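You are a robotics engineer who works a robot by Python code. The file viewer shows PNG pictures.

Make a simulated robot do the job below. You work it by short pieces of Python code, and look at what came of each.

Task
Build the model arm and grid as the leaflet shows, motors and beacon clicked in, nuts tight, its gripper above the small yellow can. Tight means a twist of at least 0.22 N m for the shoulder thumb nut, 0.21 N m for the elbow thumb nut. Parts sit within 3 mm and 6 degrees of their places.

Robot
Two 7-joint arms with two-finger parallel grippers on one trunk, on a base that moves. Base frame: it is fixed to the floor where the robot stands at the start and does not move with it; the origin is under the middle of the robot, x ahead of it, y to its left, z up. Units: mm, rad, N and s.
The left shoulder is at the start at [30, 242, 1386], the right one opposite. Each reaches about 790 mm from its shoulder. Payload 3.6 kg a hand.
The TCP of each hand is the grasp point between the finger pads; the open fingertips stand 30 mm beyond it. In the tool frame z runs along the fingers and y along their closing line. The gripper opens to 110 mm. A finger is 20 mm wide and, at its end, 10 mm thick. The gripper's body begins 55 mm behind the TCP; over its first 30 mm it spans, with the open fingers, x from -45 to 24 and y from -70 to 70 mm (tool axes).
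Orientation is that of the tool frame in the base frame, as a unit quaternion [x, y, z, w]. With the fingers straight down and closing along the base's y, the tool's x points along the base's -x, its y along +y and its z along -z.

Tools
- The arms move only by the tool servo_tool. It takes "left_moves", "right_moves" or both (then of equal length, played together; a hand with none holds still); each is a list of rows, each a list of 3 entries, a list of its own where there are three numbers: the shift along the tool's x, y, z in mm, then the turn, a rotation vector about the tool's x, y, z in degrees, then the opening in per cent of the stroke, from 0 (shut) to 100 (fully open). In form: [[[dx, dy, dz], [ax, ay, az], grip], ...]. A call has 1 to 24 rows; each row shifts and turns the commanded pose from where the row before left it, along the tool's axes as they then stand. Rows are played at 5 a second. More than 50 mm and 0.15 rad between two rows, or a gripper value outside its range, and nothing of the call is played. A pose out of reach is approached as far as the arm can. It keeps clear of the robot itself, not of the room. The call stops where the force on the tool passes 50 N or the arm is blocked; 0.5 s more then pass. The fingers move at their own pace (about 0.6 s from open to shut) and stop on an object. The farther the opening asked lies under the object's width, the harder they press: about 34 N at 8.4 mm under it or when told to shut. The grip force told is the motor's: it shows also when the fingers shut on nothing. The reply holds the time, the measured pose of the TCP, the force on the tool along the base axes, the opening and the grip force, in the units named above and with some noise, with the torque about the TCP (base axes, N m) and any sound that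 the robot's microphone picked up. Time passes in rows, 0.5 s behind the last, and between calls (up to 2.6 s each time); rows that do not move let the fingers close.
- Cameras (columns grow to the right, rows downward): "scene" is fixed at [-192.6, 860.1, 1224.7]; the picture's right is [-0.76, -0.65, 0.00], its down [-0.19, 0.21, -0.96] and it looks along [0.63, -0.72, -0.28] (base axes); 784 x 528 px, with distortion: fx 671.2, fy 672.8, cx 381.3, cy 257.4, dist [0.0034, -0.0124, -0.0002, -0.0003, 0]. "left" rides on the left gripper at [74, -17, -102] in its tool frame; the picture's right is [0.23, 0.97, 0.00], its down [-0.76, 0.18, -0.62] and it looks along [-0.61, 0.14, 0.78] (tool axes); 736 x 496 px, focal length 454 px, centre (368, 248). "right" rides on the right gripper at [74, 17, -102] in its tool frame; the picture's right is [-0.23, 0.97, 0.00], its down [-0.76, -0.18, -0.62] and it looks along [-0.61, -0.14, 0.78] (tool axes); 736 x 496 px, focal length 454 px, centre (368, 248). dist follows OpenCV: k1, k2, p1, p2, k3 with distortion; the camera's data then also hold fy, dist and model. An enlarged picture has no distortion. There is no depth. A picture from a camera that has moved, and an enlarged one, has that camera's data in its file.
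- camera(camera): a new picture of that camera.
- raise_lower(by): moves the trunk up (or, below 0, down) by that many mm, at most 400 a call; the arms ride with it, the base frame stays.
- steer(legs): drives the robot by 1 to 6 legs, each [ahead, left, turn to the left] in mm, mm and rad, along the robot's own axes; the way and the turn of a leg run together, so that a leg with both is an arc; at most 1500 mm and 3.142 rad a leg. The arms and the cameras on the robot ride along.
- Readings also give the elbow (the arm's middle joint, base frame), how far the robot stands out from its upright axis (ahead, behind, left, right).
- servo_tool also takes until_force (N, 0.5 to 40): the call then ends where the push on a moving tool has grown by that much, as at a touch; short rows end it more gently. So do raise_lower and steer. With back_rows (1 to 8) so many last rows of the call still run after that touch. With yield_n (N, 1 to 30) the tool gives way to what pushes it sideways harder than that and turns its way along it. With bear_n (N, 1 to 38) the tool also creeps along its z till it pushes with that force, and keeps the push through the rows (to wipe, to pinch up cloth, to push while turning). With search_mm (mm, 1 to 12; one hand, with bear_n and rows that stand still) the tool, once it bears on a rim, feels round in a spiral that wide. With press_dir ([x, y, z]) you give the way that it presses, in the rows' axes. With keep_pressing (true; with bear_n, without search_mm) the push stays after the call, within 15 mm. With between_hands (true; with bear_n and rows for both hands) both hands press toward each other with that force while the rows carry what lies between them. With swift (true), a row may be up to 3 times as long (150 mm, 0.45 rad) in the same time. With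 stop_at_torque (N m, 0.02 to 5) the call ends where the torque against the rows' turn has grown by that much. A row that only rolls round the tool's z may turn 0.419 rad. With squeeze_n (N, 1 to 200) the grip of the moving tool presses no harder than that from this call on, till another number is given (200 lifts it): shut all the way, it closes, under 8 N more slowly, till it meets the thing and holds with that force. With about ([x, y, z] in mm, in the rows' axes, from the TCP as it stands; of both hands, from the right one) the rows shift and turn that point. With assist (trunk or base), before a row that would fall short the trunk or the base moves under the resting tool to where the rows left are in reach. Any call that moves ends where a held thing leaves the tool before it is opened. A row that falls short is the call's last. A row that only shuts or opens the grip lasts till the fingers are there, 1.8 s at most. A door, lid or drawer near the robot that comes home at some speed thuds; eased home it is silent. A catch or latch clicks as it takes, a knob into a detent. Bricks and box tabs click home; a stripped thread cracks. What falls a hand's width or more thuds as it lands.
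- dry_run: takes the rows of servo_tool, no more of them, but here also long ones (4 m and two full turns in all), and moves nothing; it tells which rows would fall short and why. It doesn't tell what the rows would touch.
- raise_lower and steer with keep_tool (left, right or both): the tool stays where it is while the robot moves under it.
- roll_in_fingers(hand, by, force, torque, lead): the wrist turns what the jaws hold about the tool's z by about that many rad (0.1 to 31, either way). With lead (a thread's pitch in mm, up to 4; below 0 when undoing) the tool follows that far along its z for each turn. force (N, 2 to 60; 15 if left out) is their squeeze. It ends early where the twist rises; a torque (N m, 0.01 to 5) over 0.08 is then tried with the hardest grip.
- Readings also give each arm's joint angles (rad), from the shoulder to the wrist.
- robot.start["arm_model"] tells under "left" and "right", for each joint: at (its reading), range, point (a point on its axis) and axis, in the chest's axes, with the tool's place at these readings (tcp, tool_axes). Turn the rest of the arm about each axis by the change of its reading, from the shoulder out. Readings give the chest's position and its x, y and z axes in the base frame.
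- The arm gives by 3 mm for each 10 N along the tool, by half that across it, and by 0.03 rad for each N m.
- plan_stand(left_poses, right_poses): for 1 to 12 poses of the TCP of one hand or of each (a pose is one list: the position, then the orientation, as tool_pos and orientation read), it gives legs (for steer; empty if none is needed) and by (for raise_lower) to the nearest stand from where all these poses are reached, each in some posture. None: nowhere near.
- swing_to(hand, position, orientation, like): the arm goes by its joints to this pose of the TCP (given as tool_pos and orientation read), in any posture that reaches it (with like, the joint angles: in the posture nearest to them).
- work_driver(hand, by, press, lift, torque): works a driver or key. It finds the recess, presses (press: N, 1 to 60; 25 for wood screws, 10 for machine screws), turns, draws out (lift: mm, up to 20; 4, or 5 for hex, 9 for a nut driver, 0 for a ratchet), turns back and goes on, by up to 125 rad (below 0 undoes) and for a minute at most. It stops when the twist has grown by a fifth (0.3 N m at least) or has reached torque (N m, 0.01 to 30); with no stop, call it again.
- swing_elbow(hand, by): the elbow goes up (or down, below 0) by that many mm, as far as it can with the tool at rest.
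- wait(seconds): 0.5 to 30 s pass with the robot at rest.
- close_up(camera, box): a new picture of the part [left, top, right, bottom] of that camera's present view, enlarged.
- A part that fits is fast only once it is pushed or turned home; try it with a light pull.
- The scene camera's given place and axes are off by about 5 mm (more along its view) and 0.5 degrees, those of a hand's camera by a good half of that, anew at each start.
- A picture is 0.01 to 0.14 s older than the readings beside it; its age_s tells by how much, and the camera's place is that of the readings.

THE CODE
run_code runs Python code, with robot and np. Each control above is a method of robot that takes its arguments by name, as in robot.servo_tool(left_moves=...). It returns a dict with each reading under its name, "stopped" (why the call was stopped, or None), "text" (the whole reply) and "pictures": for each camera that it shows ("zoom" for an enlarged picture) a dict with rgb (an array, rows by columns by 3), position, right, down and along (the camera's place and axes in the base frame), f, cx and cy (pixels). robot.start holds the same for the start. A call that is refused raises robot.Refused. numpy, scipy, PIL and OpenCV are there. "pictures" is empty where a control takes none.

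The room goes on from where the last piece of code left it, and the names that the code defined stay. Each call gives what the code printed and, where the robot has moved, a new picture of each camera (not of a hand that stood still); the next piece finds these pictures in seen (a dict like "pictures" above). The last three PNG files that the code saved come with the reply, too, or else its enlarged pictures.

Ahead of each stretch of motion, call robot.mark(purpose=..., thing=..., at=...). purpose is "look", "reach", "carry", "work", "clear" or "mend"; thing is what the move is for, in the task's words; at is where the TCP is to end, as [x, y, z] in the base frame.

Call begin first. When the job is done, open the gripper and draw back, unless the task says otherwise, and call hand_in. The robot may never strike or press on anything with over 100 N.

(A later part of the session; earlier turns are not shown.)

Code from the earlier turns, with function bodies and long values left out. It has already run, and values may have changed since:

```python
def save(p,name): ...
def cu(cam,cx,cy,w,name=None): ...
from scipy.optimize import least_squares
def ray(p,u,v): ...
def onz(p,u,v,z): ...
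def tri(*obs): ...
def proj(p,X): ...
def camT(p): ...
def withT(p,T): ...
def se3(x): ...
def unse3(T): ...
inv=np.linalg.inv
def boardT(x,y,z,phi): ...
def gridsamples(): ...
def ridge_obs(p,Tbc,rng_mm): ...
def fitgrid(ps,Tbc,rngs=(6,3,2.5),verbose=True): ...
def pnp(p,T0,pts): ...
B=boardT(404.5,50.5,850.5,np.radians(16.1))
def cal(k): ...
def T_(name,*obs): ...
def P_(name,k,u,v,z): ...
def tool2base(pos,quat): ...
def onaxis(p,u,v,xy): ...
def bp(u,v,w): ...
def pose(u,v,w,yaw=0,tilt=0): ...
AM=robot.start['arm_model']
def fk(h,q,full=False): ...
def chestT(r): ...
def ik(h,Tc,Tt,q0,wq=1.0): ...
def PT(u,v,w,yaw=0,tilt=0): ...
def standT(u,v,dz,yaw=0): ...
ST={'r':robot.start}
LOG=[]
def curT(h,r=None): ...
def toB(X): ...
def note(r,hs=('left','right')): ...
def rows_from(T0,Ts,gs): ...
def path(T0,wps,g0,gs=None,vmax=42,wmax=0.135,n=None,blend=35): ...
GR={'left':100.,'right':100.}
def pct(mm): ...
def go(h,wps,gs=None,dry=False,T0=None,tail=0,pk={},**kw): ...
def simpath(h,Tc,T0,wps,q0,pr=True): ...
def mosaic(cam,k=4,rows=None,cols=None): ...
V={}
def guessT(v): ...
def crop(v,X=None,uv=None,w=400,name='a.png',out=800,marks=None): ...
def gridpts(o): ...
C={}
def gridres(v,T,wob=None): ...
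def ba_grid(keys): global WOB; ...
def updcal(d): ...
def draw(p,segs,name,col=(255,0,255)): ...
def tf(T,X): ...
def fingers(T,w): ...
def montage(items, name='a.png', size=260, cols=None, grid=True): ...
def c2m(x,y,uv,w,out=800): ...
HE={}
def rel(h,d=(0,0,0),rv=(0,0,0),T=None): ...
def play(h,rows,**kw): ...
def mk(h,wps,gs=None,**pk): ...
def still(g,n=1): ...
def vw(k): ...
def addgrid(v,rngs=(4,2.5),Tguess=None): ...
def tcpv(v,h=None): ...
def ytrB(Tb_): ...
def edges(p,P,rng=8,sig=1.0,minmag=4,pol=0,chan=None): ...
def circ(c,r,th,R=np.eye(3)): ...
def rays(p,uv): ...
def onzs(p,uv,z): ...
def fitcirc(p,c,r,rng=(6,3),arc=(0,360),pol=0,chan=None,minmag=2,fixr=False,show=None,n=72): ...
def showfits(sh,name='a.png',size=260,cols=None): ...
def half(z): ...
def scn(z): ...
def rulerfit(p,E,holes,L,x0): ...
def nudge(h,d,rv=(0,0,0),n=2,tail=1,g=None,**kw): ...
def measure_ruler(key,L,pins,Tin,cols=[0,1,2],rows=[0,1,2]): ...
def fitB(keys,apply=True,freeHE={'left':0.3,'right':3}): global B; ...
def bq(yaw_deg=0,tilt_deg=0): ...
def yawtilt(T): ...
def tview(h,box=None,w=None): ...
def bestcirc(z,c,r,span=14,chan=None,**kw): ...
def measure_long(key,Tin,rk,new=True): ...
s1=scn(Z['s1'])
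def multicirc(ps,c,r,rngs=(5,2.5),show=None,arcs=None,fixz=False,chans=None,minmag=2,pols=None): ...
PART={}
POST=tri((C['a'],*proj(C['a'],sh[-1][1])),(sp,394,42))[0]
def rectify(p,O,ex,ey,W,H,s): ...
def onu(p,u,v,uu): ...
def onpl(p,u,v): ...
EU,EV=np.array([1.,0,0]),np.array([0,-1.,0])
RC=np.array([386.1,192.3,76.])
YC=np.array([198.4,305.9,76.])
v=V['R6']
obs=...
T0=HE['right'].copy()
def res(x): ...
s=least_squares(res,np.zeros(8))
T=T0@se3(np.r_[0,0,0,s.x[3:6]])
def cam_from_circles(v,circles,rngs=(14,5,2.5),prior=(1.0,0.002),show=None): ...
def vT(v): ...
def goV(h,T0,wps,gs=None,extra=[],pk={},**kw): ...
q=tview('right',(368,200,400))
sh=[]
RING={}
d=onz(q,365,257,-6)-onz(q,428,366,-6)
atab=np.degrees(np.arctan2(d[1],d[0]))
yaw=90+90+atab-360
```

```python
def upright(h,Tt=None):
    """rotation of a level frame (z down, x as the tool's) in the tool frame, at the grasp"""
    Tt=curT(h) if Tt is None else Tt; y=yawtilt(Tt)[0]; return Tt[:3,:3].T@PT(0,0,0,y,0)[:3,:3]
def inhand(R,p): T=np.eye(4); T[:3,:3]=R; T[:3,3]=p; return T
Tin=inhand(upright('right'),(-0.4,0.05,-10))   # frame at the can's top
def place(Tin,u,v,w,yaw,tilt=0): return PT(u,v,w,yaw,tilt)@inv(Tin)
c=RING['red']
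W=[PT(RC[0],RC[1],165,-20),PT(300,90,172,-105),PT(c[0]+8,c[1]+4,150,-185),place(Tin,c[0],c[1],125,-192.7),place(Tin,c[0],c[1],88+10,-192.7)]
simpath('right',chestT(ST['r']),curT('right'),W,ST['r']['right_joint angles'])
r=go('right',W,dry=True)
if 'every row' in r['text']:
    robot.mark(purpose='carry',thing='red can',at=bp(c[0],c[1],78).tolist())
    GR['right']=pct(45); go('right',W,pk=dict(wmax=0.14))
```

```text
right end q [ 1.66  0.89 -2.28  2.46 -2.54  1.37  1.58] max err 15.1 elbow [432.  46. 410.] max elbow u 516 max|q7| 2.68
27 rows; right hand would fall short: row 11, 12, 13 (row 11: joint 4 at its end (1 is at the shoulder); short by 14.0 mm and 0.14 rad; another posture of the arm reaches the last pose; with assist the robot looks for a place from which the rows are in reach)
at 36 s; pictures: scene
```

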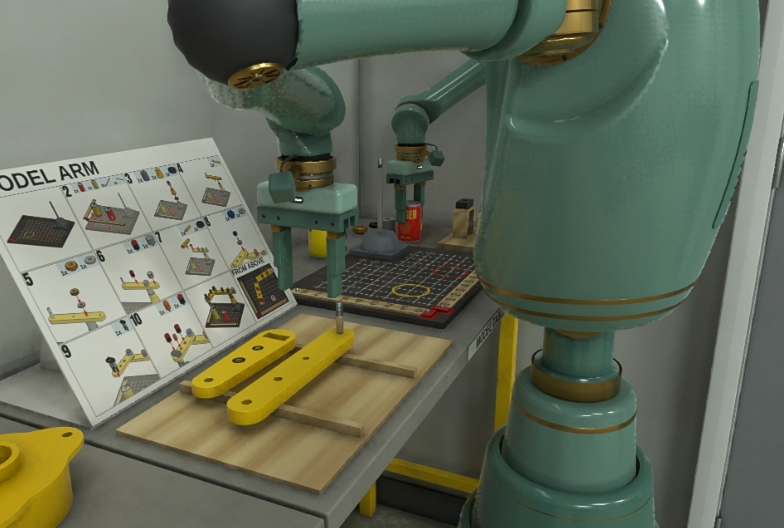

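```python
def simpath(h,Tc,T0,wps,q0,pr=True,all_=False):
    Ts,_=path(T0,wps,0); q=np.array(q0,float); out=[]
    for T in Ts:
        q,e=ik(h,Tc,T,q,0.5); out.append((q,e,toB((Tc@np.r_[fk(h,q,True)[1][3],1])[:3])))
        if all_: print(toB(T[:3,3]).round(),q,round(e,1),out[-1][2].round())
    if pr: print(h,'end q',q,'max err',round(max(o[1] for o in out),1),'elbow',out[-1][2].round(),'max elbow u',round(max(o[2][0] for o in out)),'max|q7|',round(max(abs(o[0][6]) for o in out),2),'max q4',round(max(o[0][3] for o in out),2))
    return q
q_=np.array(AM['right']['at']); q_[3]=2.513; P_=fk('right',q_,True)[1]; print('min dist',np.linalg.norm(P_[5]-P_[1])); q_[3]=0.2; P_=fk('right',q_,True)[1]; print('max dist',np.linalg.norm(P_[5]-P_[1]), 'shoulder',toB(tf(chestT(ST['r']),P_[1])[0]))
W=[PT(RC[0]-5,RC[1]-5,112,-22),PT(330,125,128,-70),PT(262,72,122,-130),PT(200,40,102,-175),place(Tin,c[0],c[1],88+10,-192.7)]
simpath('right',chestT(ST['r']),curT('right'),W,ST['r']['right_joint angles'],all_=True)
r=go('right',W,dry=True,pk=dict(wmax=0.14))
```

```text
min dist 242.05747499778818
max dist 602.7095378706209 shoulder [ 214.54 -178.89  427.31]
[384. 190.  86.] [ 1.72  1.23 -2.16  1.73 -1.97  1.23 -2.61] 0.0 [493. -36. 421.]
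[378. 183. 109.] [ 1.76  1.27 -2.13  1.81 -2.02  1.33 -2.49] 0.0 [499. -48. 425.]
[370. 174. 115.] [ 1.79  1.29 -2.14  1.87 -2.05  1.35 -2.32] 0.0 [502. -54. 427.]
[362. 164. 118.] [ 1.79  1.31 -2.14  1.92 -2.08  1.37 -2.15] 0.0 [504. -59. 427.]
[354. 154. 121.] [ 1.79  1.33 -2.14  1.98 -2.1   1.38 -1.99] 0.0 [506. -63. 426.]
[346. 144. 123.] [ 1.8   1.34 -2.14  2.03 -2.13  1.4  -1.82] 0.0 [507. -68. 426.]
[338. 134. 126.] [ 1.8   1.36 -2.13  2.08 -2.16  1.42 -1.65] 0.0 [509. -71. 426.]
[330. 125. 127.] [ 1.79  1.36 -2.13  2.13 -2.18  1.43 -1.48] 0.0 [510. -74. 425.]
[321. 118. 127.] [ 1.78  1.36 -2.12  2.16 -2.2   1.44 -1.31] 0.0 [510. -74. 424.]
[312. 111. 126.] [ 1.76  1.36 -2.1   2.2  -2.22  1.44 -1.14] 0.0 [509. -73. 423.]
[304. 105. 126.] [ 1.74  1.35 -2.09  2.23 -2.25  1.45 -0.97] 0.0 [509. -71. 421.]
[295.  98. 125.] [ 1.71  1.35 -2.08  2.26 -2.27  1.45 -0.79] 0.0 [508. -69. 420.]
[287.  91. 124.] [ 1.69  1.34 -2.06  2.29 -2.29  1.46 -0.62] 0.0 [507. -66. 418.]
[278.  85. 123.] [ 1.66  1.33 -2.04  2.32 -2.32  1.47 -0.45] 0.0 [505. -63. 415.]
[269.  78. 123.] [ 1.63  1.31 -2.02  2.35 -2.34  1.48 -0.28] 0.0 [504. -59. 413.]
[260.  72. 121.] [ 1.59  1.3  -1.99  2.37 -2.37  1.5  -0.1 ] 0.0 [502. -55. 409.]
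[250.  66. 118.] [ 1.55  1.27 -1.97  2.39 -2.4   1.51  0.08] 0.0 [498. -48. 405.]
[240.  61. 115.] [ 1.51  1.24 -1.95  2.41 -2.43  1.52  0.26] 0.0 [494. -40. 400.]
[229.  55. 111.] [ 1.46  1.21 -1.92  2.42 -2.47  1.54  0.43] 0.0 [489. -33. 393.]
[219.  50. 108.] [ 1.41  1.18 -1.88  2.44 -2.5   1.56  0.6 ] 0.0 [484. -26. 385.]
[208.  44. 105.] [ 1.35  1.14 -1.84  2.45 -2.54  1.6   0.77] 0.0 [479. -19. 375.]
[198.  39. 100.] [ 1.29  1.11 -1.8   2.46 -2.59  1.63  0.93] 0.0 [473. -13. 364.]
[189.  33.  95.] [ 1.24  1.07 -1.77  2.46 -2.64  1.67  1.08] 0.0 [466.  -8. 353.]
[181.  28.  90.] [ 1.19  1.04 -1.75  2.46 -2.69  1.7   1.2 ] 0.0 [460.  -4. 342.]
[178.  26.  88.] [ 1.16  1.03 -1.73  2.46 -2.71  1.72  1.25] 0.0 [458.  -3. 337.]
right end q [ 1.16  1.03 -1.73  2.46 -2.71  1.72  1.25] max err 0.0 elbow [458.  -3. 337.] max elbow u 510 max|q7| 2.61 max q4 2.46
24 rows; every row is in reach
at 36 s; pictures: scene
```

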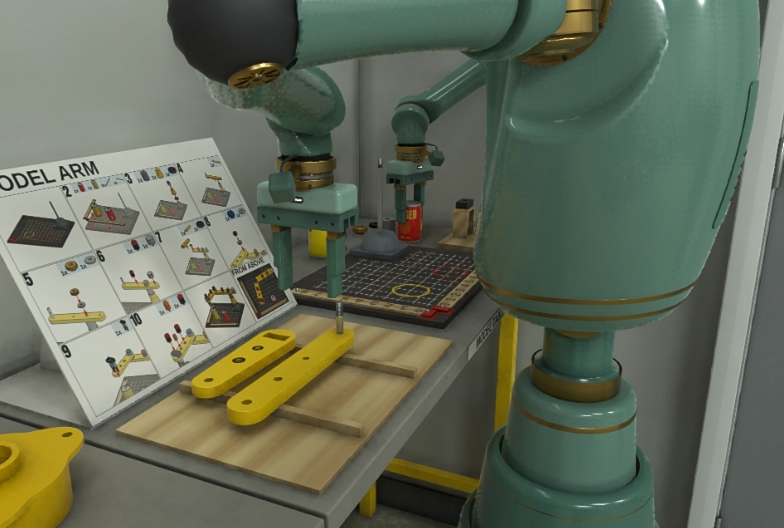

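```python
def boost(q,name,g=1.0):
    im=q['rgb'].astype(float); lo,hi=np.percentile(im,1),np.percentile(im,99); save((np.clip((im-lo)/(hi-lo),0,1)**g*255).astype(np.uint8),name)
C['a']=crop(V['R6'],uv=(1000,1380),w=500,name=None); boost(C['a'],'a.png')
C['b']=crop(V['L10'],uv=(0,0),w=500,name=None)
C['b']=crop(V['R1'],uv=(1130,260),w=700,name=None); boost(C['b'],'b.png')
C['c']=crop(V['S0'],uv=(1850,1960),w=700,name=None); boost(C['c'],'c.png')
for u_ in (560,572,590): o,d=ray(s1,363,100); print(o+d*(u_-o[0])/d[0])
```

```text
[560.   401.76  53.47]
[572.   407.74  50.93]
[590.   416.72  47.12]
at 36 s; pictures: a.png, b.png, c.png
```

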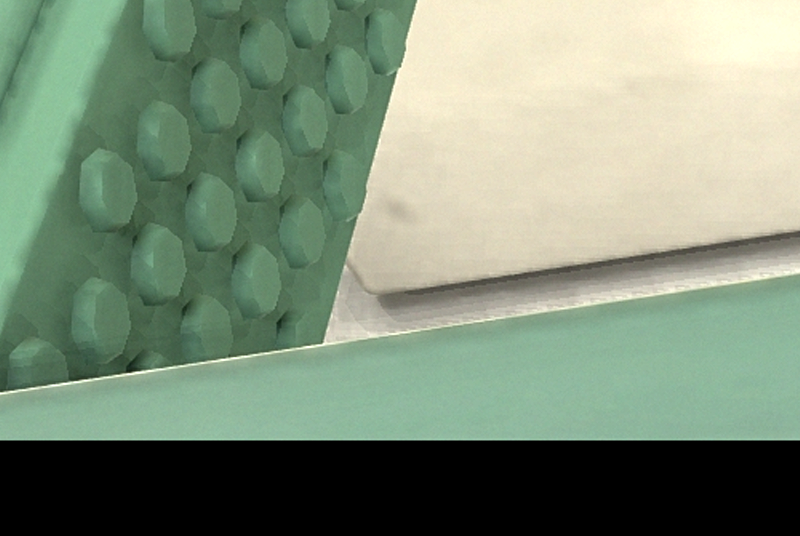

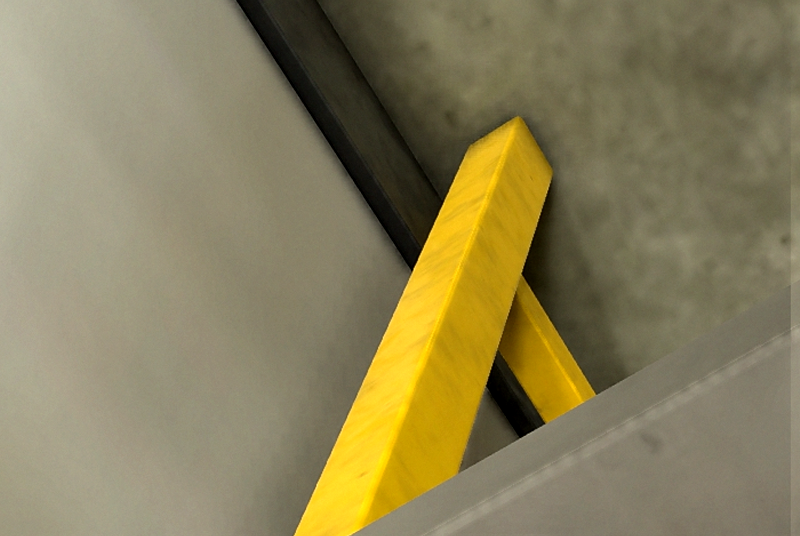

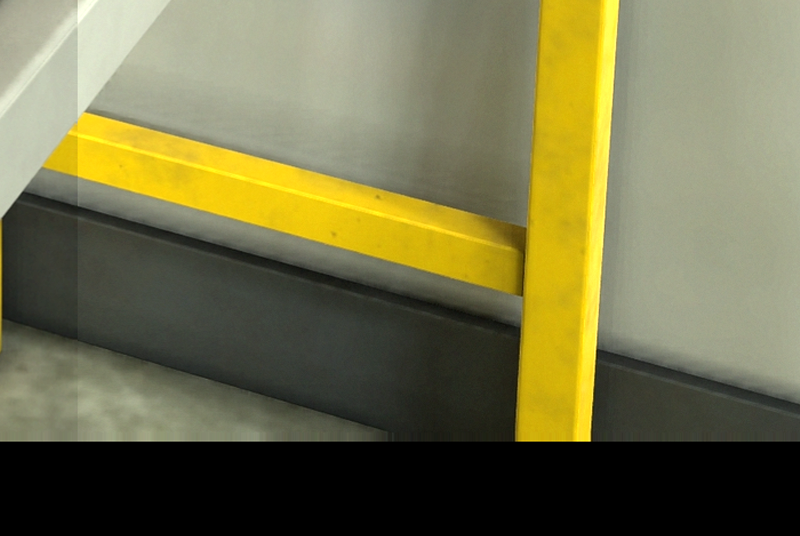

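```python
def uwline(p1,a,p2,b):
    o1,d1=ray(p1,*a);o2,d2=ray(p2,*b); t=np.linalg.solve(np.array([[d1[0],-d2[0]],[d1[2],-d2[2]]]),(o2-o1)[[0,2]]); return (o1+t[0]*d1).round(),(o2+t[1]*d2).round()
for a_ in [(235,0),(410,268),(520,436)]:
    print([uwline(C['b'],a_,C['c'],b_) for b_ in [(25,195),(800,400)]])
print('foot',uwline(C['b'],(318,0),C['c'],(10,320)),uwline(C['b'],(440,196),C['c'],(385,430)))
print('table corner',onz(C['a'],372,292,-12))
print(ST['r']['stands out'],ST['r']['robot x, y, heading'],ST['r']['right_elbow'])
for l in LOG:
    x_,y_,h_=l['robot x, y, heading']; e_=np.array(l['right_elbow'][:2])-[x_,y_]; print(round(l['stands out'][3]-(e_[0]*np.sin(h_)-e_[1]*np.cos(h_)),1),end=' ')
```

```text
[(array([ 571., -156., -767.]), array([ 571.,  343., -767.])), (array([ 569., -157., -760.]), array([ 569., -139., -760.]))]
[(array([ 570.,   -7., -766.]), array([ 570.,  342., -766.])), (array([ 568.,   -9., -759.]), array([ 568., -139., -759.]))]
[(array([ 570.,   98., -766.]), array([ 570.,  342., -766.])), (array([ 568.,   97., -759.]), array([ 568., -140., -759.]))]
foot (array([ 557., -131., -850.]), array([ 557.,  346., -850.])) (array([ 558.,  -17., -851.]), array([ 558.,   98., -851.]))
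table corner [551.08 401.25 -12.  ]
[460.0, 323.0, 574.0, 592.0] [163.4, 6.0, 0.327] [508.4, -426.3, 1271.1]
60.9 60.9 63.3 62.4 62.4 62.4 62.4 62.4 62.4 62.4 62.4 62.9 66.0 66.0 66.0 66.0 64.4 69.5 71.8
at 36 s; pictures: none, as the robot has not moved
```

```python
robot.mark(purpose='carry',thing='red can',at=bp(c[0],c[1],78).tolist())
GR['right']=pct(45); nudge('right',(0,0,22),n=2,tail=0)
r=note(robot.steer(legs=[[2,38,0]])); print(r['stands out'],toB([*r['robot x, y, heading'][:2],0]))
T=curT('right'); p0=toB(T[:3,3])
W=[PT(p0[0]-5,p0[1]-25,118,-35),PT(315,115,126,-78),PT(255,72,120,-132),PT(200,42,101,-175),place(Tin,c[0],c[1],88+9,-192.7)]
simpath('right',chestT(ST['r']),curT('right'),W,ST['r']['right_joint angles'])
r=go('right',W,dry=True,pk=dict(wmax=0.14))
```

```text
t 36.7 stopped: None
 right uvw [386.21 192.34  89.17] ytr [-14.65  -0.33   0.61] F [-0.2, -0.2, -1.0] M [0.0, 0.02, 0.0] w 50.8 gf 19.8 
    elbow [491. -35. 426.] q [1.759, 1.222, -2.208, 1.719, -1.936, 1.218, -2.679]
   right joints allow a turn about the tool's z of : [5.76, -0.349]
t 38.2 stopped: None
 left uvw [-321.57   49.88  131.93] ytr [-89.82   0.22   0.06] F [-0.2, -0.5, -0.1] M [0.01, 0.0, 0.02] w 57.9 gf 0.0 
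    elbow [-581.  -56.  402.] q [1.524, 1.108, -1.881, 2.395, 1.684, -1.581, 0.185]
 right uvw [347.67 193.56  88.79] ytr [-14.65  -0.33   0.61] F [0.5, 0.0, -1.7] M [0.02, -0.01, -0.01] w 50.8 gf 20.0 
    elbow [453. -35. 427.] q [1.758, 1.222, -2.208, 1.719, -1.936, 1.218, -2.679]
[458.0, 324.0, 574.0, 597.0] [ -63.97 -237.7  -852.79]
right end q [ 1.38  1.15 -1.99  2.47 -2.63  1.53  1.26] max err 0.0 elbow [443. -21. 378.] max elbow u 479 max|q7| 2.61 max q4 2.47
24 rows; every row is in reach
at 38 s; pictures: scene, right, left
```

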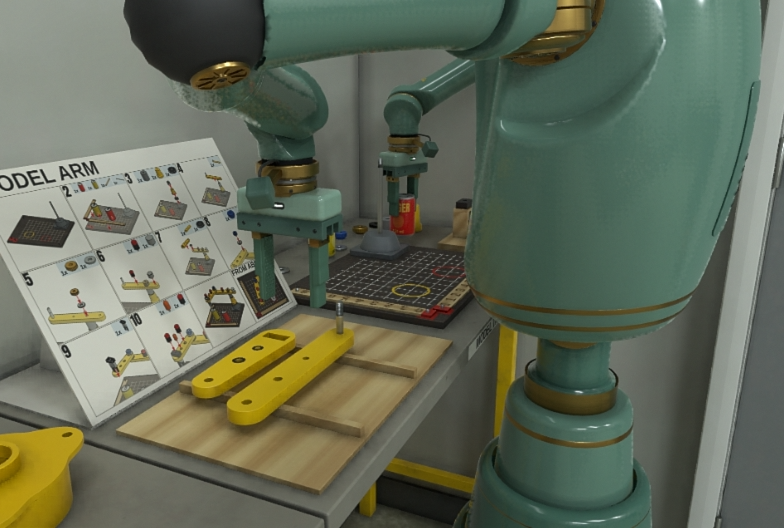

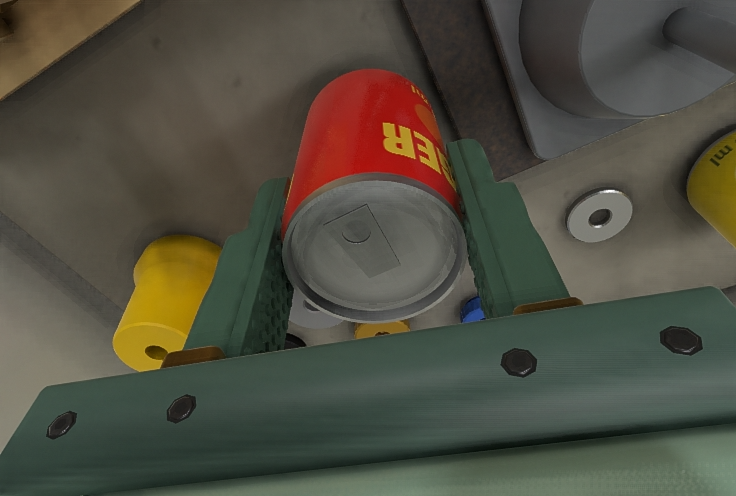

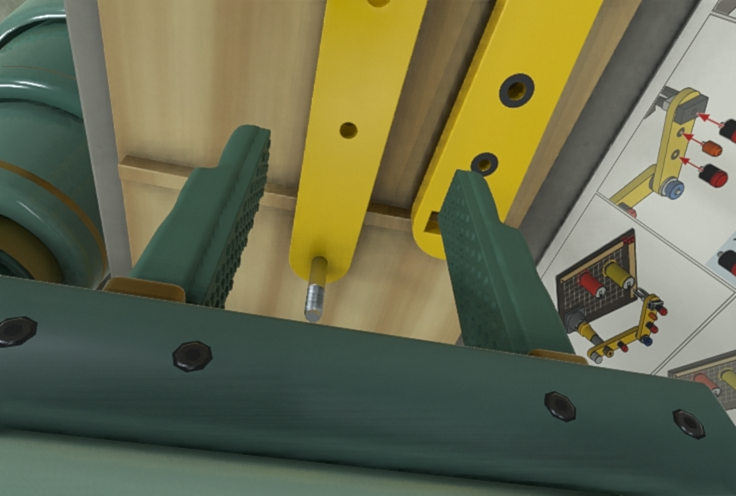

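```python
go('right',W,pk=dict(wmax=0.14)); print(ST['r']['stands out'])
V['R7']=mosaic('right',rows=[0,1,2]); addgrid(V['R7']); Tt=tcpv(V['R7']); print(Tt[:3,3],ytrB(Tt))
q=tview('right',(368,200,400)); sh=[]; f=bestcirc(q,(0,0,-10),24.4,span=12,show=sh); print(f)
Tin[:3,3]=f[0]; Tc_=Tt@Tin; print('can top',Tc_[:3,3],'bottom',tf(Tc_,[0,0,88]),ytrB(Tc_))
z=scn(cu('scene',445,255,130,'a.png'))
```

```text
t 43.4 stopped: None
 right uvw [175.61  24.88  85.54] ytr [167.06  -0.11   0.54] F [-0.4, -0.7, -2.4] M [0.01, 0.0, -0.01] w 50.8 gf 20.1 
    elbow [445. -20. 376.] q [1.388, 1.155, -1.986, 2.475, -2.618, 1.529, 1.265]
   right joints allow a turn about the tool's z of : [1.92, -4.538]
[357.0, 324.0, 575.0, 582.0]
grid n 185 med 0.04 inl 0.98 vs guess [-1.17  0.94  0.58  0.03  0.17  0.02]
[177.38  25.52  86.94] [167.11  -0.18   0.67]
(array([  0.83,   0.46, -10.  ]), np.float64(24.281107737288433), np.float64(0.4262643204919677), 44)
can top [177.89  26.22  96.95] bottom [[177.92  25.97   8.95]] [167.11   0.15   0.05]
at 43 s; pictures: scene, right, a.png
```

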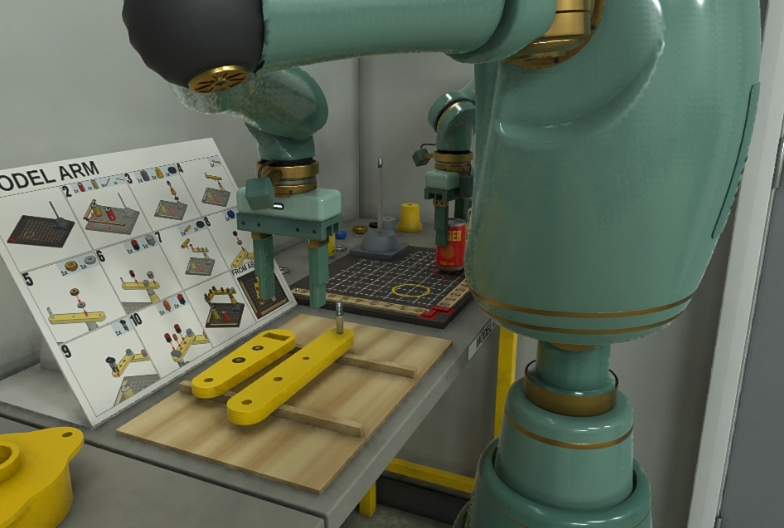

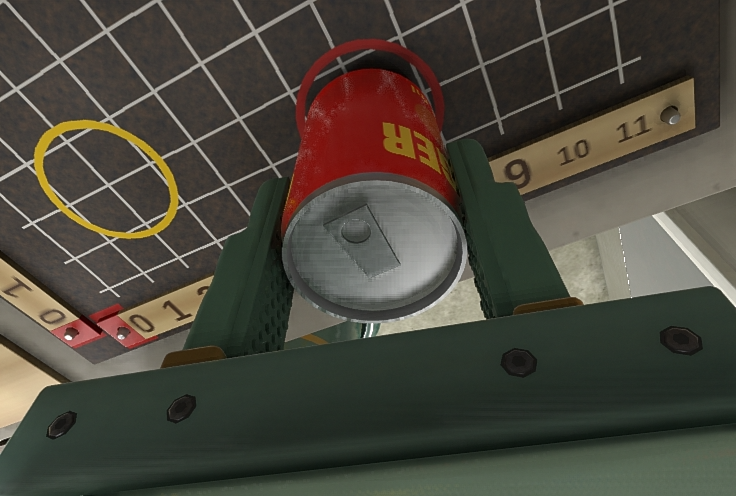

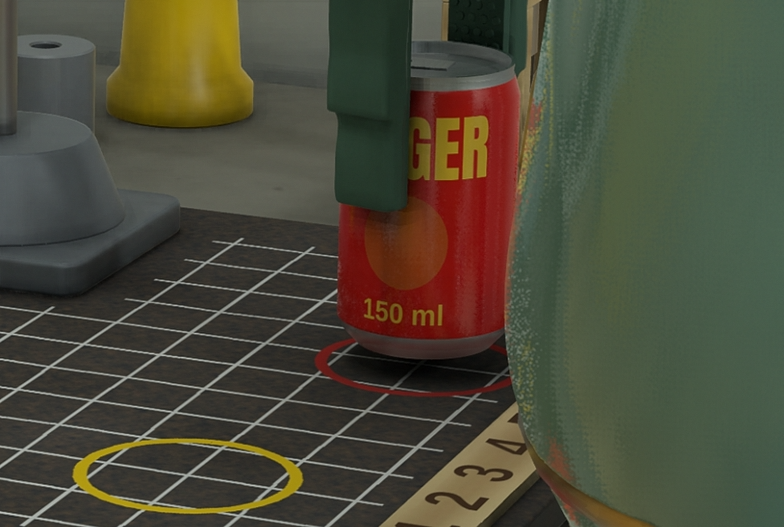

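```python
r=nudge('right',(0,-0.4,-11),n=4,tail=0,until_force=3)
robot.mark(purpose='clear',thing='red can',at=bp(184,70,135).tolist())
play('right',still(pct(74),1))
W=[PT(182,45,104,-191),PT(183,70,135,-184),PT(160,135,195,-160),PT(168,245,195,-125),PT(YC[0],YC[1],150,-110),PT(YC[0],YC[1],67,-110)]
simpath('right',chestT(ST['r']),curT('right'),W,ST['r']['right_joint angles'])
r=go('right',W,dry=True,pk=dict(blend=25))
if 'every row' in r['text']:
    robot.mark(purpose='reach',thing='yellow can',at=bp(YC[0],YC[1],67).tolist())
    go('right',W,pk=dict(blend=25))
    q=tview('right',(368,200,400)); sh=[]; f=bestcirc(q,(0,0,-9),24.4,span=30,show=sh); print(f); draw(q,[circ(sh[0][1],sh[0][2],np.linspace(0,6.3,50))],'a.png')
    z=scn(cu('scene',445,255,130,'b.png'))
```

```text
t 44.9 stopped: stopped in row 4 (right hand): the force on the tool changed by as much as was asked; the commanded pose now lies on the row's line, as far along as the tool got
 right uvw [177.76  24.78  78.34] ytr [167.18  -0.1    0.66] F [-1.0, 0.4, -1.0] M [0.01, 0.01, -0.01] w 50.8 gf 19.8 
    elbow [441. -21. 375.] q [1.368, 1.14, -2.007, 2.447, -2.637, 1.496, 1.283]
   right joints allow a turn about the tool's z of : [1.92, -4.538]
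   stopped in row 4 (right hand) : the force on the tool changed by as much as was asked; the commanded pose now lies on the row's line, as far along as the tool got
t 45.5 stopped: None
 right uvw [178.16  24.36  77.94] ytr [167.18  -0.1    0.66] F [-0.1, 0.5, 1.3] M [-0.02, 0.0, 0.01] w 73.6 gf 0.0 
    elbow [441. -21. 375.] q [1.367, 1.141, -2.009, 2.447, -2.639, 1.494, 1.283]
   left_mean force : [0.14, -0.02, -0.16]
   right_mean force : [-0.05, -0.02, -0.76]
   right joints allow a turn about the tool's z of : [1.92, -4.538]
right end q [ 1.42  0.7  -1.78  1.29 -2.04  1.4  -0.95] max err 0.0 elbow [341.  80. 368.] max elbow u 445 max|q7| 1.19 max q4 2.44
15 rows; every row is in reach
t 49.0 stopped: None
 right uvw [196.61 306.41  68.1 ] ytr [-109.89    0.04    0.25] F [-0.3, 0.7, -0.8] M [0.01, 0.02, 0.01] w 73.6 gf 0.1 
    elbow [338.  85. 386.] q [1.513, 0.684, -1.934, 1.304, -1.927, 1.311, -0.899]
   right joints allow a turn about the tool's z of : [4.014, -2.094]
(array([ 1.96,  1.53, -9.  ]), np.float64(24.512104037553247), np.float64(0.21588924868950343), 70)
at 49 s; pictures: scene, right, a.png, b.png
```

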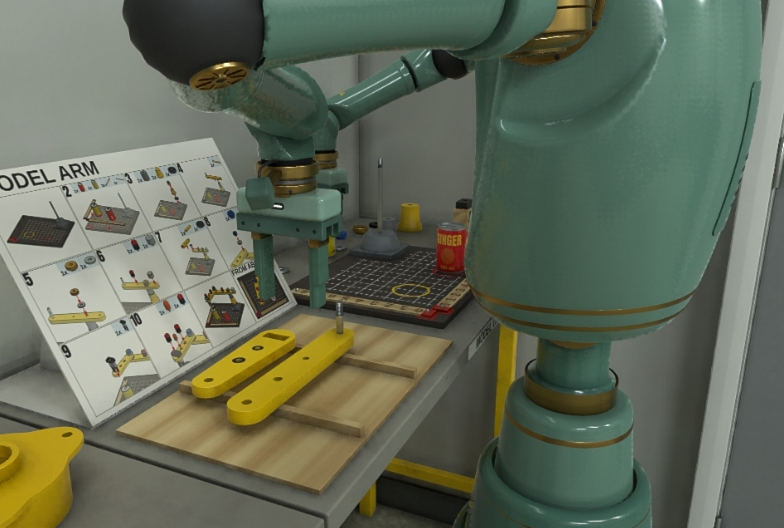

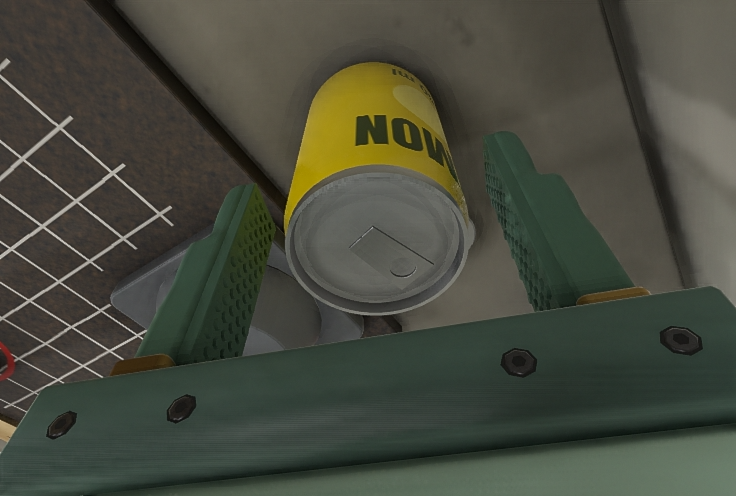

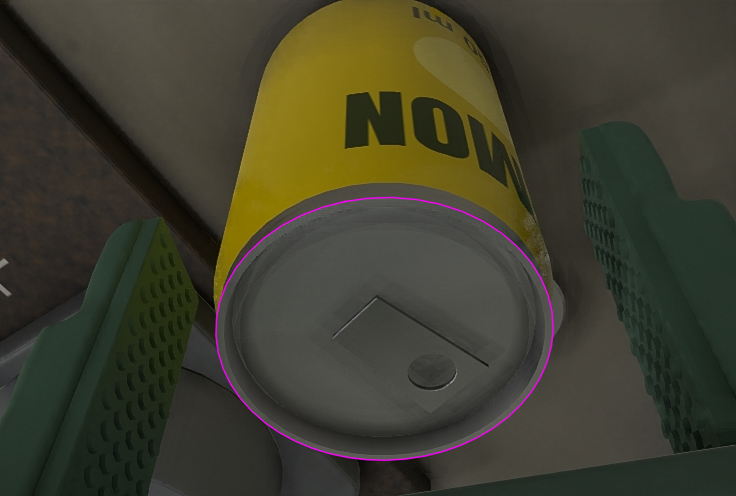

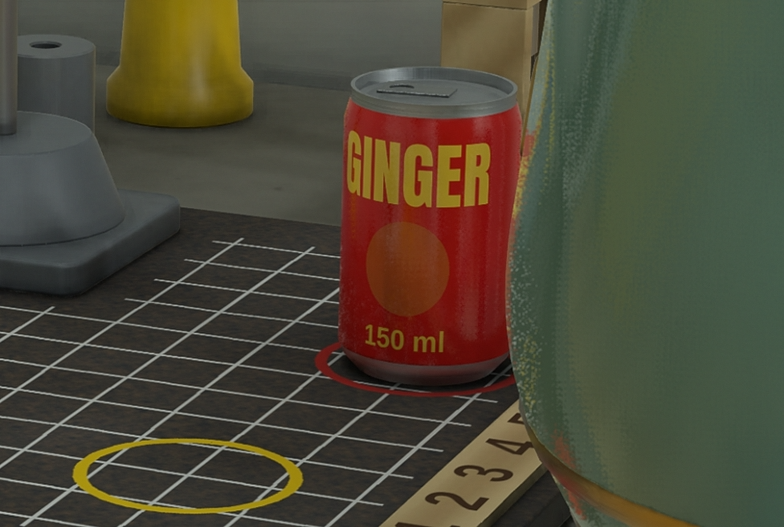

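```python
print('red can',bestcirc(z,(177.9,25.5,88),24.4,span=8))
d=onz(q,489,366,-5)-onz(q,377,296,-5); atab=np.degrees(np.arctan2(d[1],d[0])); yaw=180+atab-360; print('tab now',-109.9-90-atab+360,'yaw',yaw)
play('right',[[[1.2,1.5,0],[0,0,0],pct(62)]]+still(pct(45),2))
q=tview('right',(368,200,400)); f=bestcirc(q,(0.8,0,-9),24.4,span=12); print(f)
Tin=inhand(upright('right'),f[0]); c=RING['yel']
W=[PT(YC[0]-4,YC[1],112,-108),PT(145,262,122,-90),PT(62,80,118,yaw-5),place(Tin,c[0],c[1],88+9,yaw)]
r=go('right',W,dry=True)
if 'every row' in r['text']:
    robot.mark(purpose='carry',thing='yellow can',at=bp(c[0],c[1],79).tolist())
    go('right',W)
    V['R8']=mosaic('right',rows=[0,1,2]); addgrid(V['R8']); Tt=tcpv(V['R8']); print(Tt[:3,3],ytrB(Tt))
    q=tview('right',(368,200,400)); f=bestcirc(q,f[0],24.4,span=12); print(f)
    Tin[:3,3]=f[0]; Tc_=Tt@Tin; print('can top',Tc_[:3,3],'bottom',tf(Tc_,[0,0,88]),ytrB(Tc_))
    z=scn(cu('scene',412,265,130,'a.png'))
```

```text
red can (array([177.31,  24.68,  88.  ]), np.float64(24.361988603377103), np.float64(0.27272700637167197), 63)
tab now 19.54442831622248 yaw -39.44442831622246
t 49.9 stopped: None
 right uvw [197.18 308.75  69.1 ] ytr [-109.89    0.28    0.34] F [-1.0, -0.4, 1.1] M [0.0, 0.0, 0.02] w 51.4 gf 23.9 
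    elbow [336.  87. 385.] q [1.513, 0.672, -1.934, 1.283, -1.922, 1.316, -0.911]
   left_mean force : [-0.41, 0.17, -0.08]
   right_mean force : [-0.53, -0.91, 1.74]
   right joints allow a turn about the tool's z of : [4.363, -2.094]
(array([ 2.2 ,  0.97, -9.  ]), np.float64(24.370803145213966), np.float64(0.3079112944220409), 57)
12 rows; every row is in reach
t 52.7 stopped: None
 right uvw [53.1  51.08 88.12] ytr [-39.46  -0.1    0.48] F [0.3, -0.6, -1.0] M [-0.02, 0.0, 0.03] w 51.4 gf 23.4 
    elbow [308. 107. 408.] q [1.621, 0.56, -2.155, 2.295, -2.4, 1.354, -0.942]
   right joints allow a turn about the tool's z of : [4.538, -2.443]
grid n 151 med 0.04 inl 0.98 vs guess [-0.76  0.3   0.51  0.08  0.13  0.03]
[52.21 51.89 88.55] [-39.49  -0.1    0.54]
(array([ 2.2 ,  1.08, -9.  ]), np.float64(24.435292276696888), np.float64(0.5155380033972541), 66)
can top [50.05 50.84 97.56] bottom [[49.45 50.59  9.56]] [-39.49  -0.37   0.2 ]
at 53 s; pictures: scene, right, a.png
```

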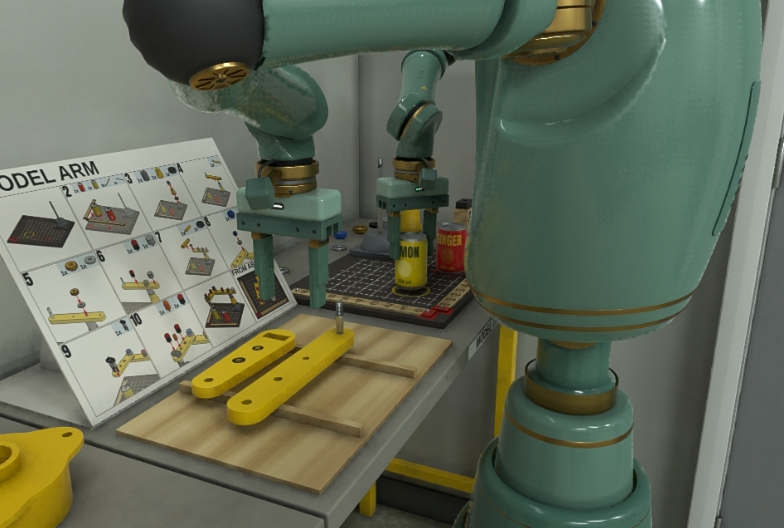

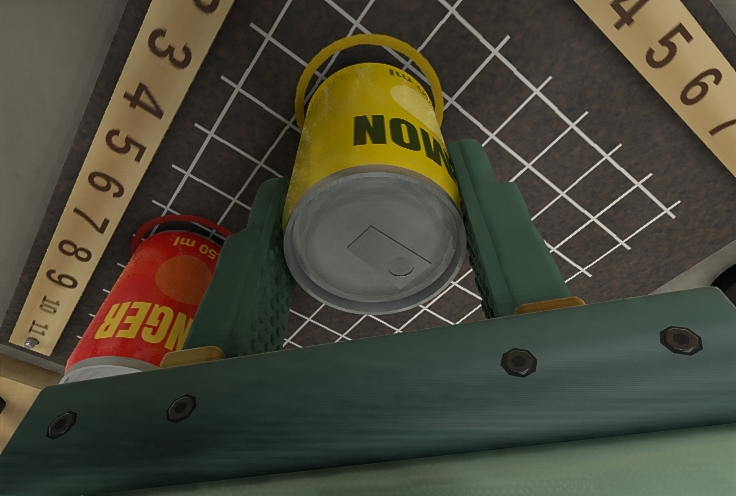

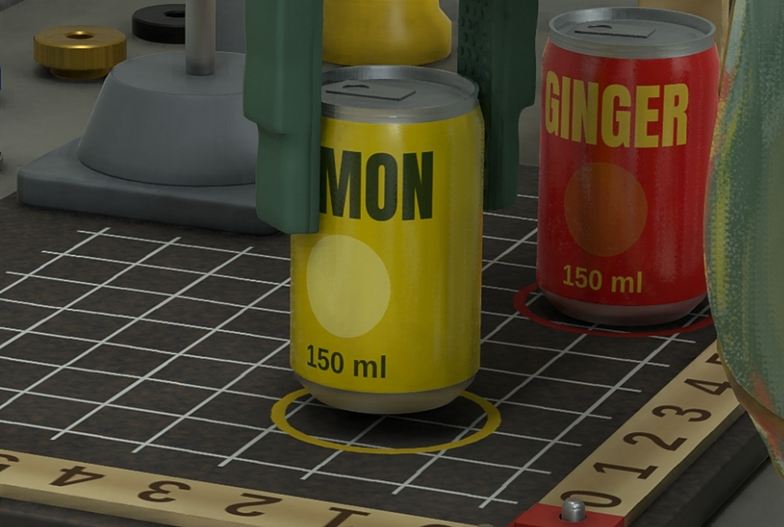

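```python
t=[rectify(vw('R8'),np.array([50-30,50.8+30,93.]),EU,EV,360,360,6),rectify(vw('R5'),np.array([YC[0]-30,YC[1]+30,72.]),EU,EV,360,360,6),rectify(vw('R7'),np.array([177.9-30,26+30,93.]),EU,EV,360,360,6)]
save(np.clip(np.hstack(t)*1.7,0,255).astype(np.uint8),'a.png')
```

```text
at 53 s; pictures: a.png
```

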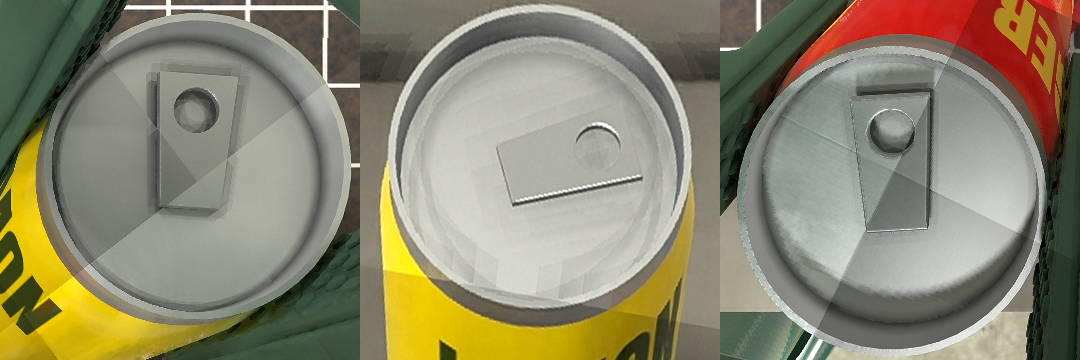

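```python
r=nudge('right',(1.2,0.3,-11.5),(0,0,3.7),n=4,tail=0,until_force=3)
robot.mark(purpose='clear',thing='yellow can',at=bp(51,60,130).tolist())
play('right',still(pct(72),1))
TH=44; G=np.array([10,0,30.])+3.8*np.array([-np.sin(np.radians(TH)),0,-np.cos(np.radians(TH))])
def PG(u,v,w,yaw,tilt,g=None): return PT(u,v,w,yaw,tilt)@se3(np.r_[-(G if g is None else np.array(g)),0,0,0])
D=PART['disc']
for yw in (10,25,35):
    W=[PT(52,55,128,-35),PG(35,190,115,-5,22),PG(D[0]+4,D[1]-10,55,yw,TH),PG(D[0],D[1],-7,yw,TH)]
    q_=simpath('right',chestT(ST['r']),curT('right'),W,ST['r']['right_joint angles'])
    W2=[PG(20,290,80,yw,TH),PG(150,230,215,yw,TH),PG(POST[0],POST[1],215,yw,TH)]
    q_=simpath('right',chestT(ST['r']),W[-1],W2,q_)
    q_=simpath('right',chestT(ST['r']),W2[-1],[PG(POST[0],POST[1],45,yw,TH)],q_)
    go('right',W+W2+[PG(POST[0],POST[1],45,yw,TH)],dry=True)
```

```text
t 54.1 stopped: stopped in row 4 (right hand): the force on the tool changed by as much as was asked; the commanded pose now lies on the row's line, as far along as the tool got
 right uvw [52.54 52.8  81.72] ytr [-36.9   -0.09   0.49] F [0.4, 0.4, -2.7] M [-0.02, -0.03, 0.0] w 51.4 gf 23.9 
    elbow [306. 108. 403.] q [1.613, 0.557, -2.173, 2.279, -2.405, 1.332, -0.984]
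   right joints allow a turn about the tool's z of : [4.538, -2.443]
   stopped in row 4 (right hand) : the force on the tool changed by as much as was asked; the commanded pose now lies on the row's line, as far along as the tool got
t 54.6 stopped: None
 right uvw [52.32 52.03 80.52] ytr [-36.9   -0.09   0.49] F [0.2, -0.8, -0.2] M [0.01, -0.03, 0.01] w 72.2 gf 0.0 
    elbow [307. 108. 404.] q [1.613, 0.557, -2.173, 2.281, -2.409, 1.332, -0.983]
   left_mean force : [0.15, 0.31, 0.02]
   right_mean force : [0.1, 0.2, -0.83]
   right joints allow a turn about the tool's z of : [4.538, -2.443]
right end q [ 1.63  0.09 -2.54  1.51 -2.83  0.88 -1.21] max err 19.5 elbow [171. 134. 402.] max elbow u 313 max|q7| 1.49 max q4 2.32
right end q [ 2.22  1.56 -2.38  2.46 -2.71  1.1  -2.38] max err 19.4 elbow [ 485. -132.  425.] max elbow u 485 max|q7| 2.38 max q4 2.46
right end q [-0.24  0.9  -0.11  2.12 -2.83  0.95 -2.97] max err 18.2 elbow [ 419. -198.  234.] max elbow u 484 max|q7| 2.97 max q4 2.45
26 rows; right hand would fall short: row 5, 6, 7, 8, 9, 10, 11, 12, 13 (row 5: joint 3, 5 at its end (1 is at the shoulder); short by 11.0 mm and 0.052 rad; another posture of the arm reaches the last pose; with assist the robot looks for a place from which the rows are in reach)
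right end q [ 1.25  0.5  -1.86  1.51 -2.83  0.76 -2.12] max err 22.8 elbow [287.  89. 311.] max elbow u 313 max|q7| 2.12 max q4 2.32
right end q [ 1.59  1.64 -1.73  2.37 -2.33  0.84 -2.8 ] max err 22.4 elbow [ 487. -154.  425.] max elbow u 487 max|q7| 2.8 max q4 2.38
right end q [ 0.14  1.32 -0.73  2.08 -2.83  0.57 -2.55] max err 0.0 elbow [ 470. -134.  334.] max elbow u 487 max|q7| 2.74 max q4 2.36
27 rows; right hand would fall short: row 5, 6, 7, 8, 9, 10, 11, 12, 13, 14 (row 5: joint 5 at its end (1 is at the shoulder); short by 8.0 mm and 0.035 rad; another posture of the arm reaches the last pose; with assist the robot looks for a place from which the rows are in reach)
right end q [ 0.87  0.56 -1.35  1.52 -2.83  0.76 -2.69] max err 6.0 elbow [307.  33. 241.] max elbow u 329 max|q7| 2.69 max q4 2.32
right end q [ 0.1   1.82 -0.38  2.29 -1.94  0.45 -2.97] max err 5.1 elbow [ 478. -137.  496.] max elbow u 483 max|q7| 2.97 max q4 2.31
right end q [ 0.23  1.35 -0.8   2.01 -2.4   0.41 -2.97] max err 0.0 elbow [ 473. -129.  346.] max elbow u 485 max|q7| 2.97 max q4 2.27
29 rows; right hand would fall short: row 6, 7, 8, 9, 12, 13 (row 6: joint 5 at its end (1 is at the shoulder); short by 24.0 mm and 0.14 rad; another posture of the arm reaches the last pose; with assist the robot looks for a place from which the rows are in reach)
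at 55 s; pictures: scene, right
```

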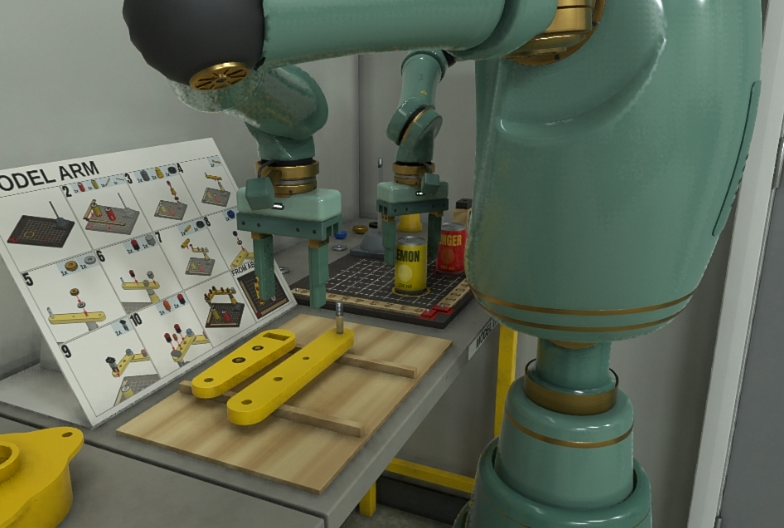

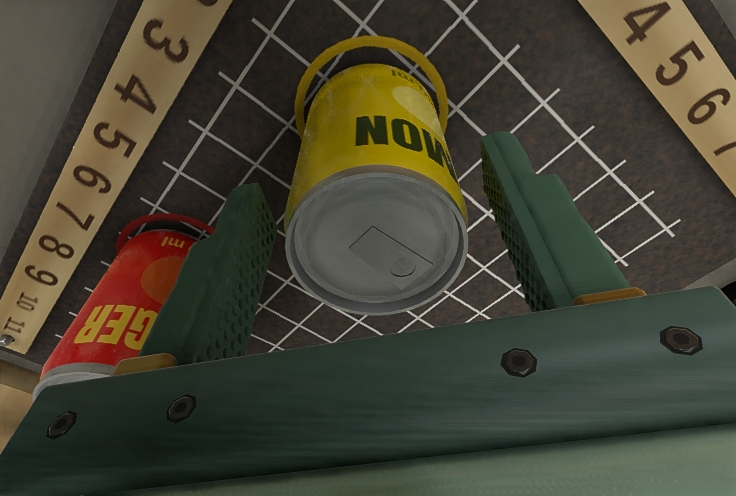

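```python
V['R9']=mosaic('right',rows=[0,1,2],cols=[1,2,3]); addgrid(V['R9']); z=scn(cu('scene',412,265,130))
print('yellow can',multicirc([vw('R9'),z],(51,51,88),24.4,(8,3)))
Tc=chestT(ST['r']); qn=np.array(ST['r']['right_joint angles'])
Ta=PT(52,62,150,-35); qa=simpath('right',Tc,curT('right'),[PT(52,53,125,-36),Ta],qn)
Tb_=PG(15,275,95,20,TH)
sols=[]
for j5 in (0,0.8,1.5):
    q0=qa.copy(); q0[4:]=[j5,-0.9,1.5]; q_,e=ik('right',Tc,Tb_,q0,0.05); q_,e=ik('right',Tc,Tb_,np.r_[qa[:3],q_[3:]],0.3); print(q_,round(e,1),toB(tf(Tc,fk('right',q_,True)[1][3])[0]).round()); sols.append(q_)
qb=sols[1]
for t in np.linspace(0,1,9):
    T,P=fk('right',qa+(qb-qa)*t,True); T=inv(B)@Tc@T; print(round(t,2),'tip',tf(T,[0,0,30])[0].round(),'cam',tf(T,[78,17,-103])[0].round(),'wrist',toB(tf(Tc,P[5])[0]).round())
seq=[('disc',[PG(D[0],D[1],-7,20,TH)]),('post top',[PG(20,290,80,20,TH),PG(150,230,215,20,TH),PG(POST[0],POST[1],215,20,TH)]),('seat',[PG(POST[0],POST[1],45,20,TH)]),
('sleeve',[PG(POST[0]+10,POST[1]-60,150,20,TH),PT(400,200,200,10,10),PT(489,233,65,0)]),('post',[PT(489,233,200,0),PT(243,197,280,0)]),('down',[PT(243,197,135,0)]),('up',[PT(243,197,240,0)]),('brass',[PT(407,324,25,0)]),('post',[PT(243,197,225,45)]),('roll',[PT(243,197,205,-45)]),('motor',[PT(382,-38,150,0),PT(382,-38,45,0)]),('m',[PT(382,0,200,0),PT(180,195,230,0)]),('grip',[PT(432,82,200,0),PT(432,82,95,0)]),('slot',[PT(432,82,250,0),PT(200,100,310,0),PT(51,51,310,-16)])]
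q_=qb;T=Tb_
for n,W in seq:
    print(n,end=': '); q_=simpath('right',Tc,T,W,q_); T=W[-1]
```

```text
grid n 155 med 0.05 inl 0.93 vs guess [-0.8   1.16 -0.14  0.03 -0.01 -0.09]
yellow can (array([50.44, 50.76, 88.57]), np.float64(24.45), np.float64(0.86))
right end q [ 1.69  0.64 -1.98  2.36 -2.27  1.52 -1.17] max err 0.0 elbow [325.  97. 431.] max elbow u 325 max|q7| 1.17 max q4 2.36
[ 1.52  0.62 -2.02  1.98  0.69 -1.16  1.92] 0.0 [321.  95. 383.]
[ 1.52  0.62 -2.02  1.98  0.69 -1.16  1.92] 0.0 [321.  95. 384.]
[ 1.52  0.62 -2.02  1.98  0.69 -1.16  1.92] 0.0 [321.  95. 383.]
0.0 tip [ 52.  62. 120.] cam [ -7.   8. 253.] wrist [ 52.  62. 340.]
0.12 tip [  4.  14. 124.] cam [-40.  27. 272.] wrist [ 52.  73. 331.]
0.25 tip [-52. -10. 150.] cam [-59.  69. 284.] wrist [ 52.  83. 321.]
0.38 tip [-105.    4.  186.] cam [-57. 121. 276.] wrist [ 53.  93. 311.]
0.5 tip [-142.   56.  212.] cam [-34. 162. 248.] wrist [ 54. 103. 300.]
0.62 tip [-150.  132.  216.] cam [ -2. 177. 210.] wrist [ 56. 112. 290.]
0.75 tip [-124.  209.  192.] cam [ 26. 169. 176.] wrist [ 58. 121. 279.]
0.88 tip [-65. 264. 147.] cam [ 41. 151. 153.] wrist [ 61. 130. 268.]
1.0 tip [ 13. 282.  98.] cam [ 47. 136. 140.] wrist [ 65. 138. 256.]
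disc: right end q [ 1.31  0.44 -2.04  1.57  0.47 -0.92  1.9 ] max err 0.0 elbow [271. 100. 322.] max elbow u 315 max|q7| 1.92 max q4 1.94
post top: right end q [ 1.62  1.62 -1.77  2.41  1.15 -0.91  0.98] max err 0.0 elbow [ 487. -149.  424.] max elbow u 487 max|q7| 1.86 max q4 2.41
seat: right end q [ 1.22  1.36 -1.95  2.11  0.18 -0.61  1.57] max err 0.0 elbow [470. -85. 383.] max elbow u 486 max|q7| 1.57 max q4 2.39
sleeve: right end q [ 1.16  1.17 -1.46  1.07  1.97 -1.4   0.34] max err 0.0 elbow [443. -31. 364.] max elbow u 488 max|q7| 1.51 max q4 2.43
post: right end q [ 1.62  1.15 -1.41  1.96  2.33 -2.11  1.58] max err 0.0 elbow [440. -11. 431.] max elbow u 465 max|q7| 1.58 max q4 1.96
down: right end q [ 1.26  1.12 -1.44  1.91  1.87 -1.71  1.36] max err 0.0 elbow [435. -14. 374.] max elbow u 441 max|q7| 1.55 max q4 1.97
up: right end q [ 1.5   1.16 -1.39  1.97  2.2  -2.    1.52] max err 0.0 elbow [441. -14. 413.] max elbow u 441 max|q7| 1.52 max q4 1.97
brass: right end q [ 1.12  0.69 -1.18  0.54  1.76 -1.49  0.29] max err 0.0 elbow [341.  59. 311.] max elbow u 441 max|q7| 1.45 max q4 1.92
post: right end q [ 1.19  1.12 -1.06  1.97  2.17 -2.15  0.8 ] max err 0.0 elbow [436. -15. 373.] max elbow u 436 max|q7| 0.8 max q4 1.97
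roll: right end q [ 1.64  1.16 -1.68  1.96  2.07 -1.77  2.19] max err 0.0 elbow [441. -12. 426.] max elbow u 441 max|q7| 2.19 max q4 1.97
motor: right end q [ 1.05  1.8  -1.9   2.23  1.26 -0.93  0.93] max err 0.0 elbow [ 487. -204.  448.] max elbow u 488 max|q7| 2.13 max q4 2.42
m: right end q [ 1.24  0.96 -1.1   2.    2.21 -2.24  1.82] max err 0.0 elbow [406.  23. 363.] max elbow u 487 max|q7| 1.82 max q4 2.39
grip: right end q [ 0.78  1.67 -1.27  1.91  1.78 -1.2   0.68] max err 0.0 elbow [ 487. -157.  438.] max elbow u 487 max|q7| 1.78 max q4 2.12
slot: right end q [ 1.85  0.69 -1.49  2.41  2.47 -1.95  2.69] max err 0.0 elbow [338.  83. 485.] max elbow u 488 max|q7| 2.69 max q4 2.43
at 55 s; pictures: 407_zoom.png, 408_zoom.png, 409_zoom.png
```

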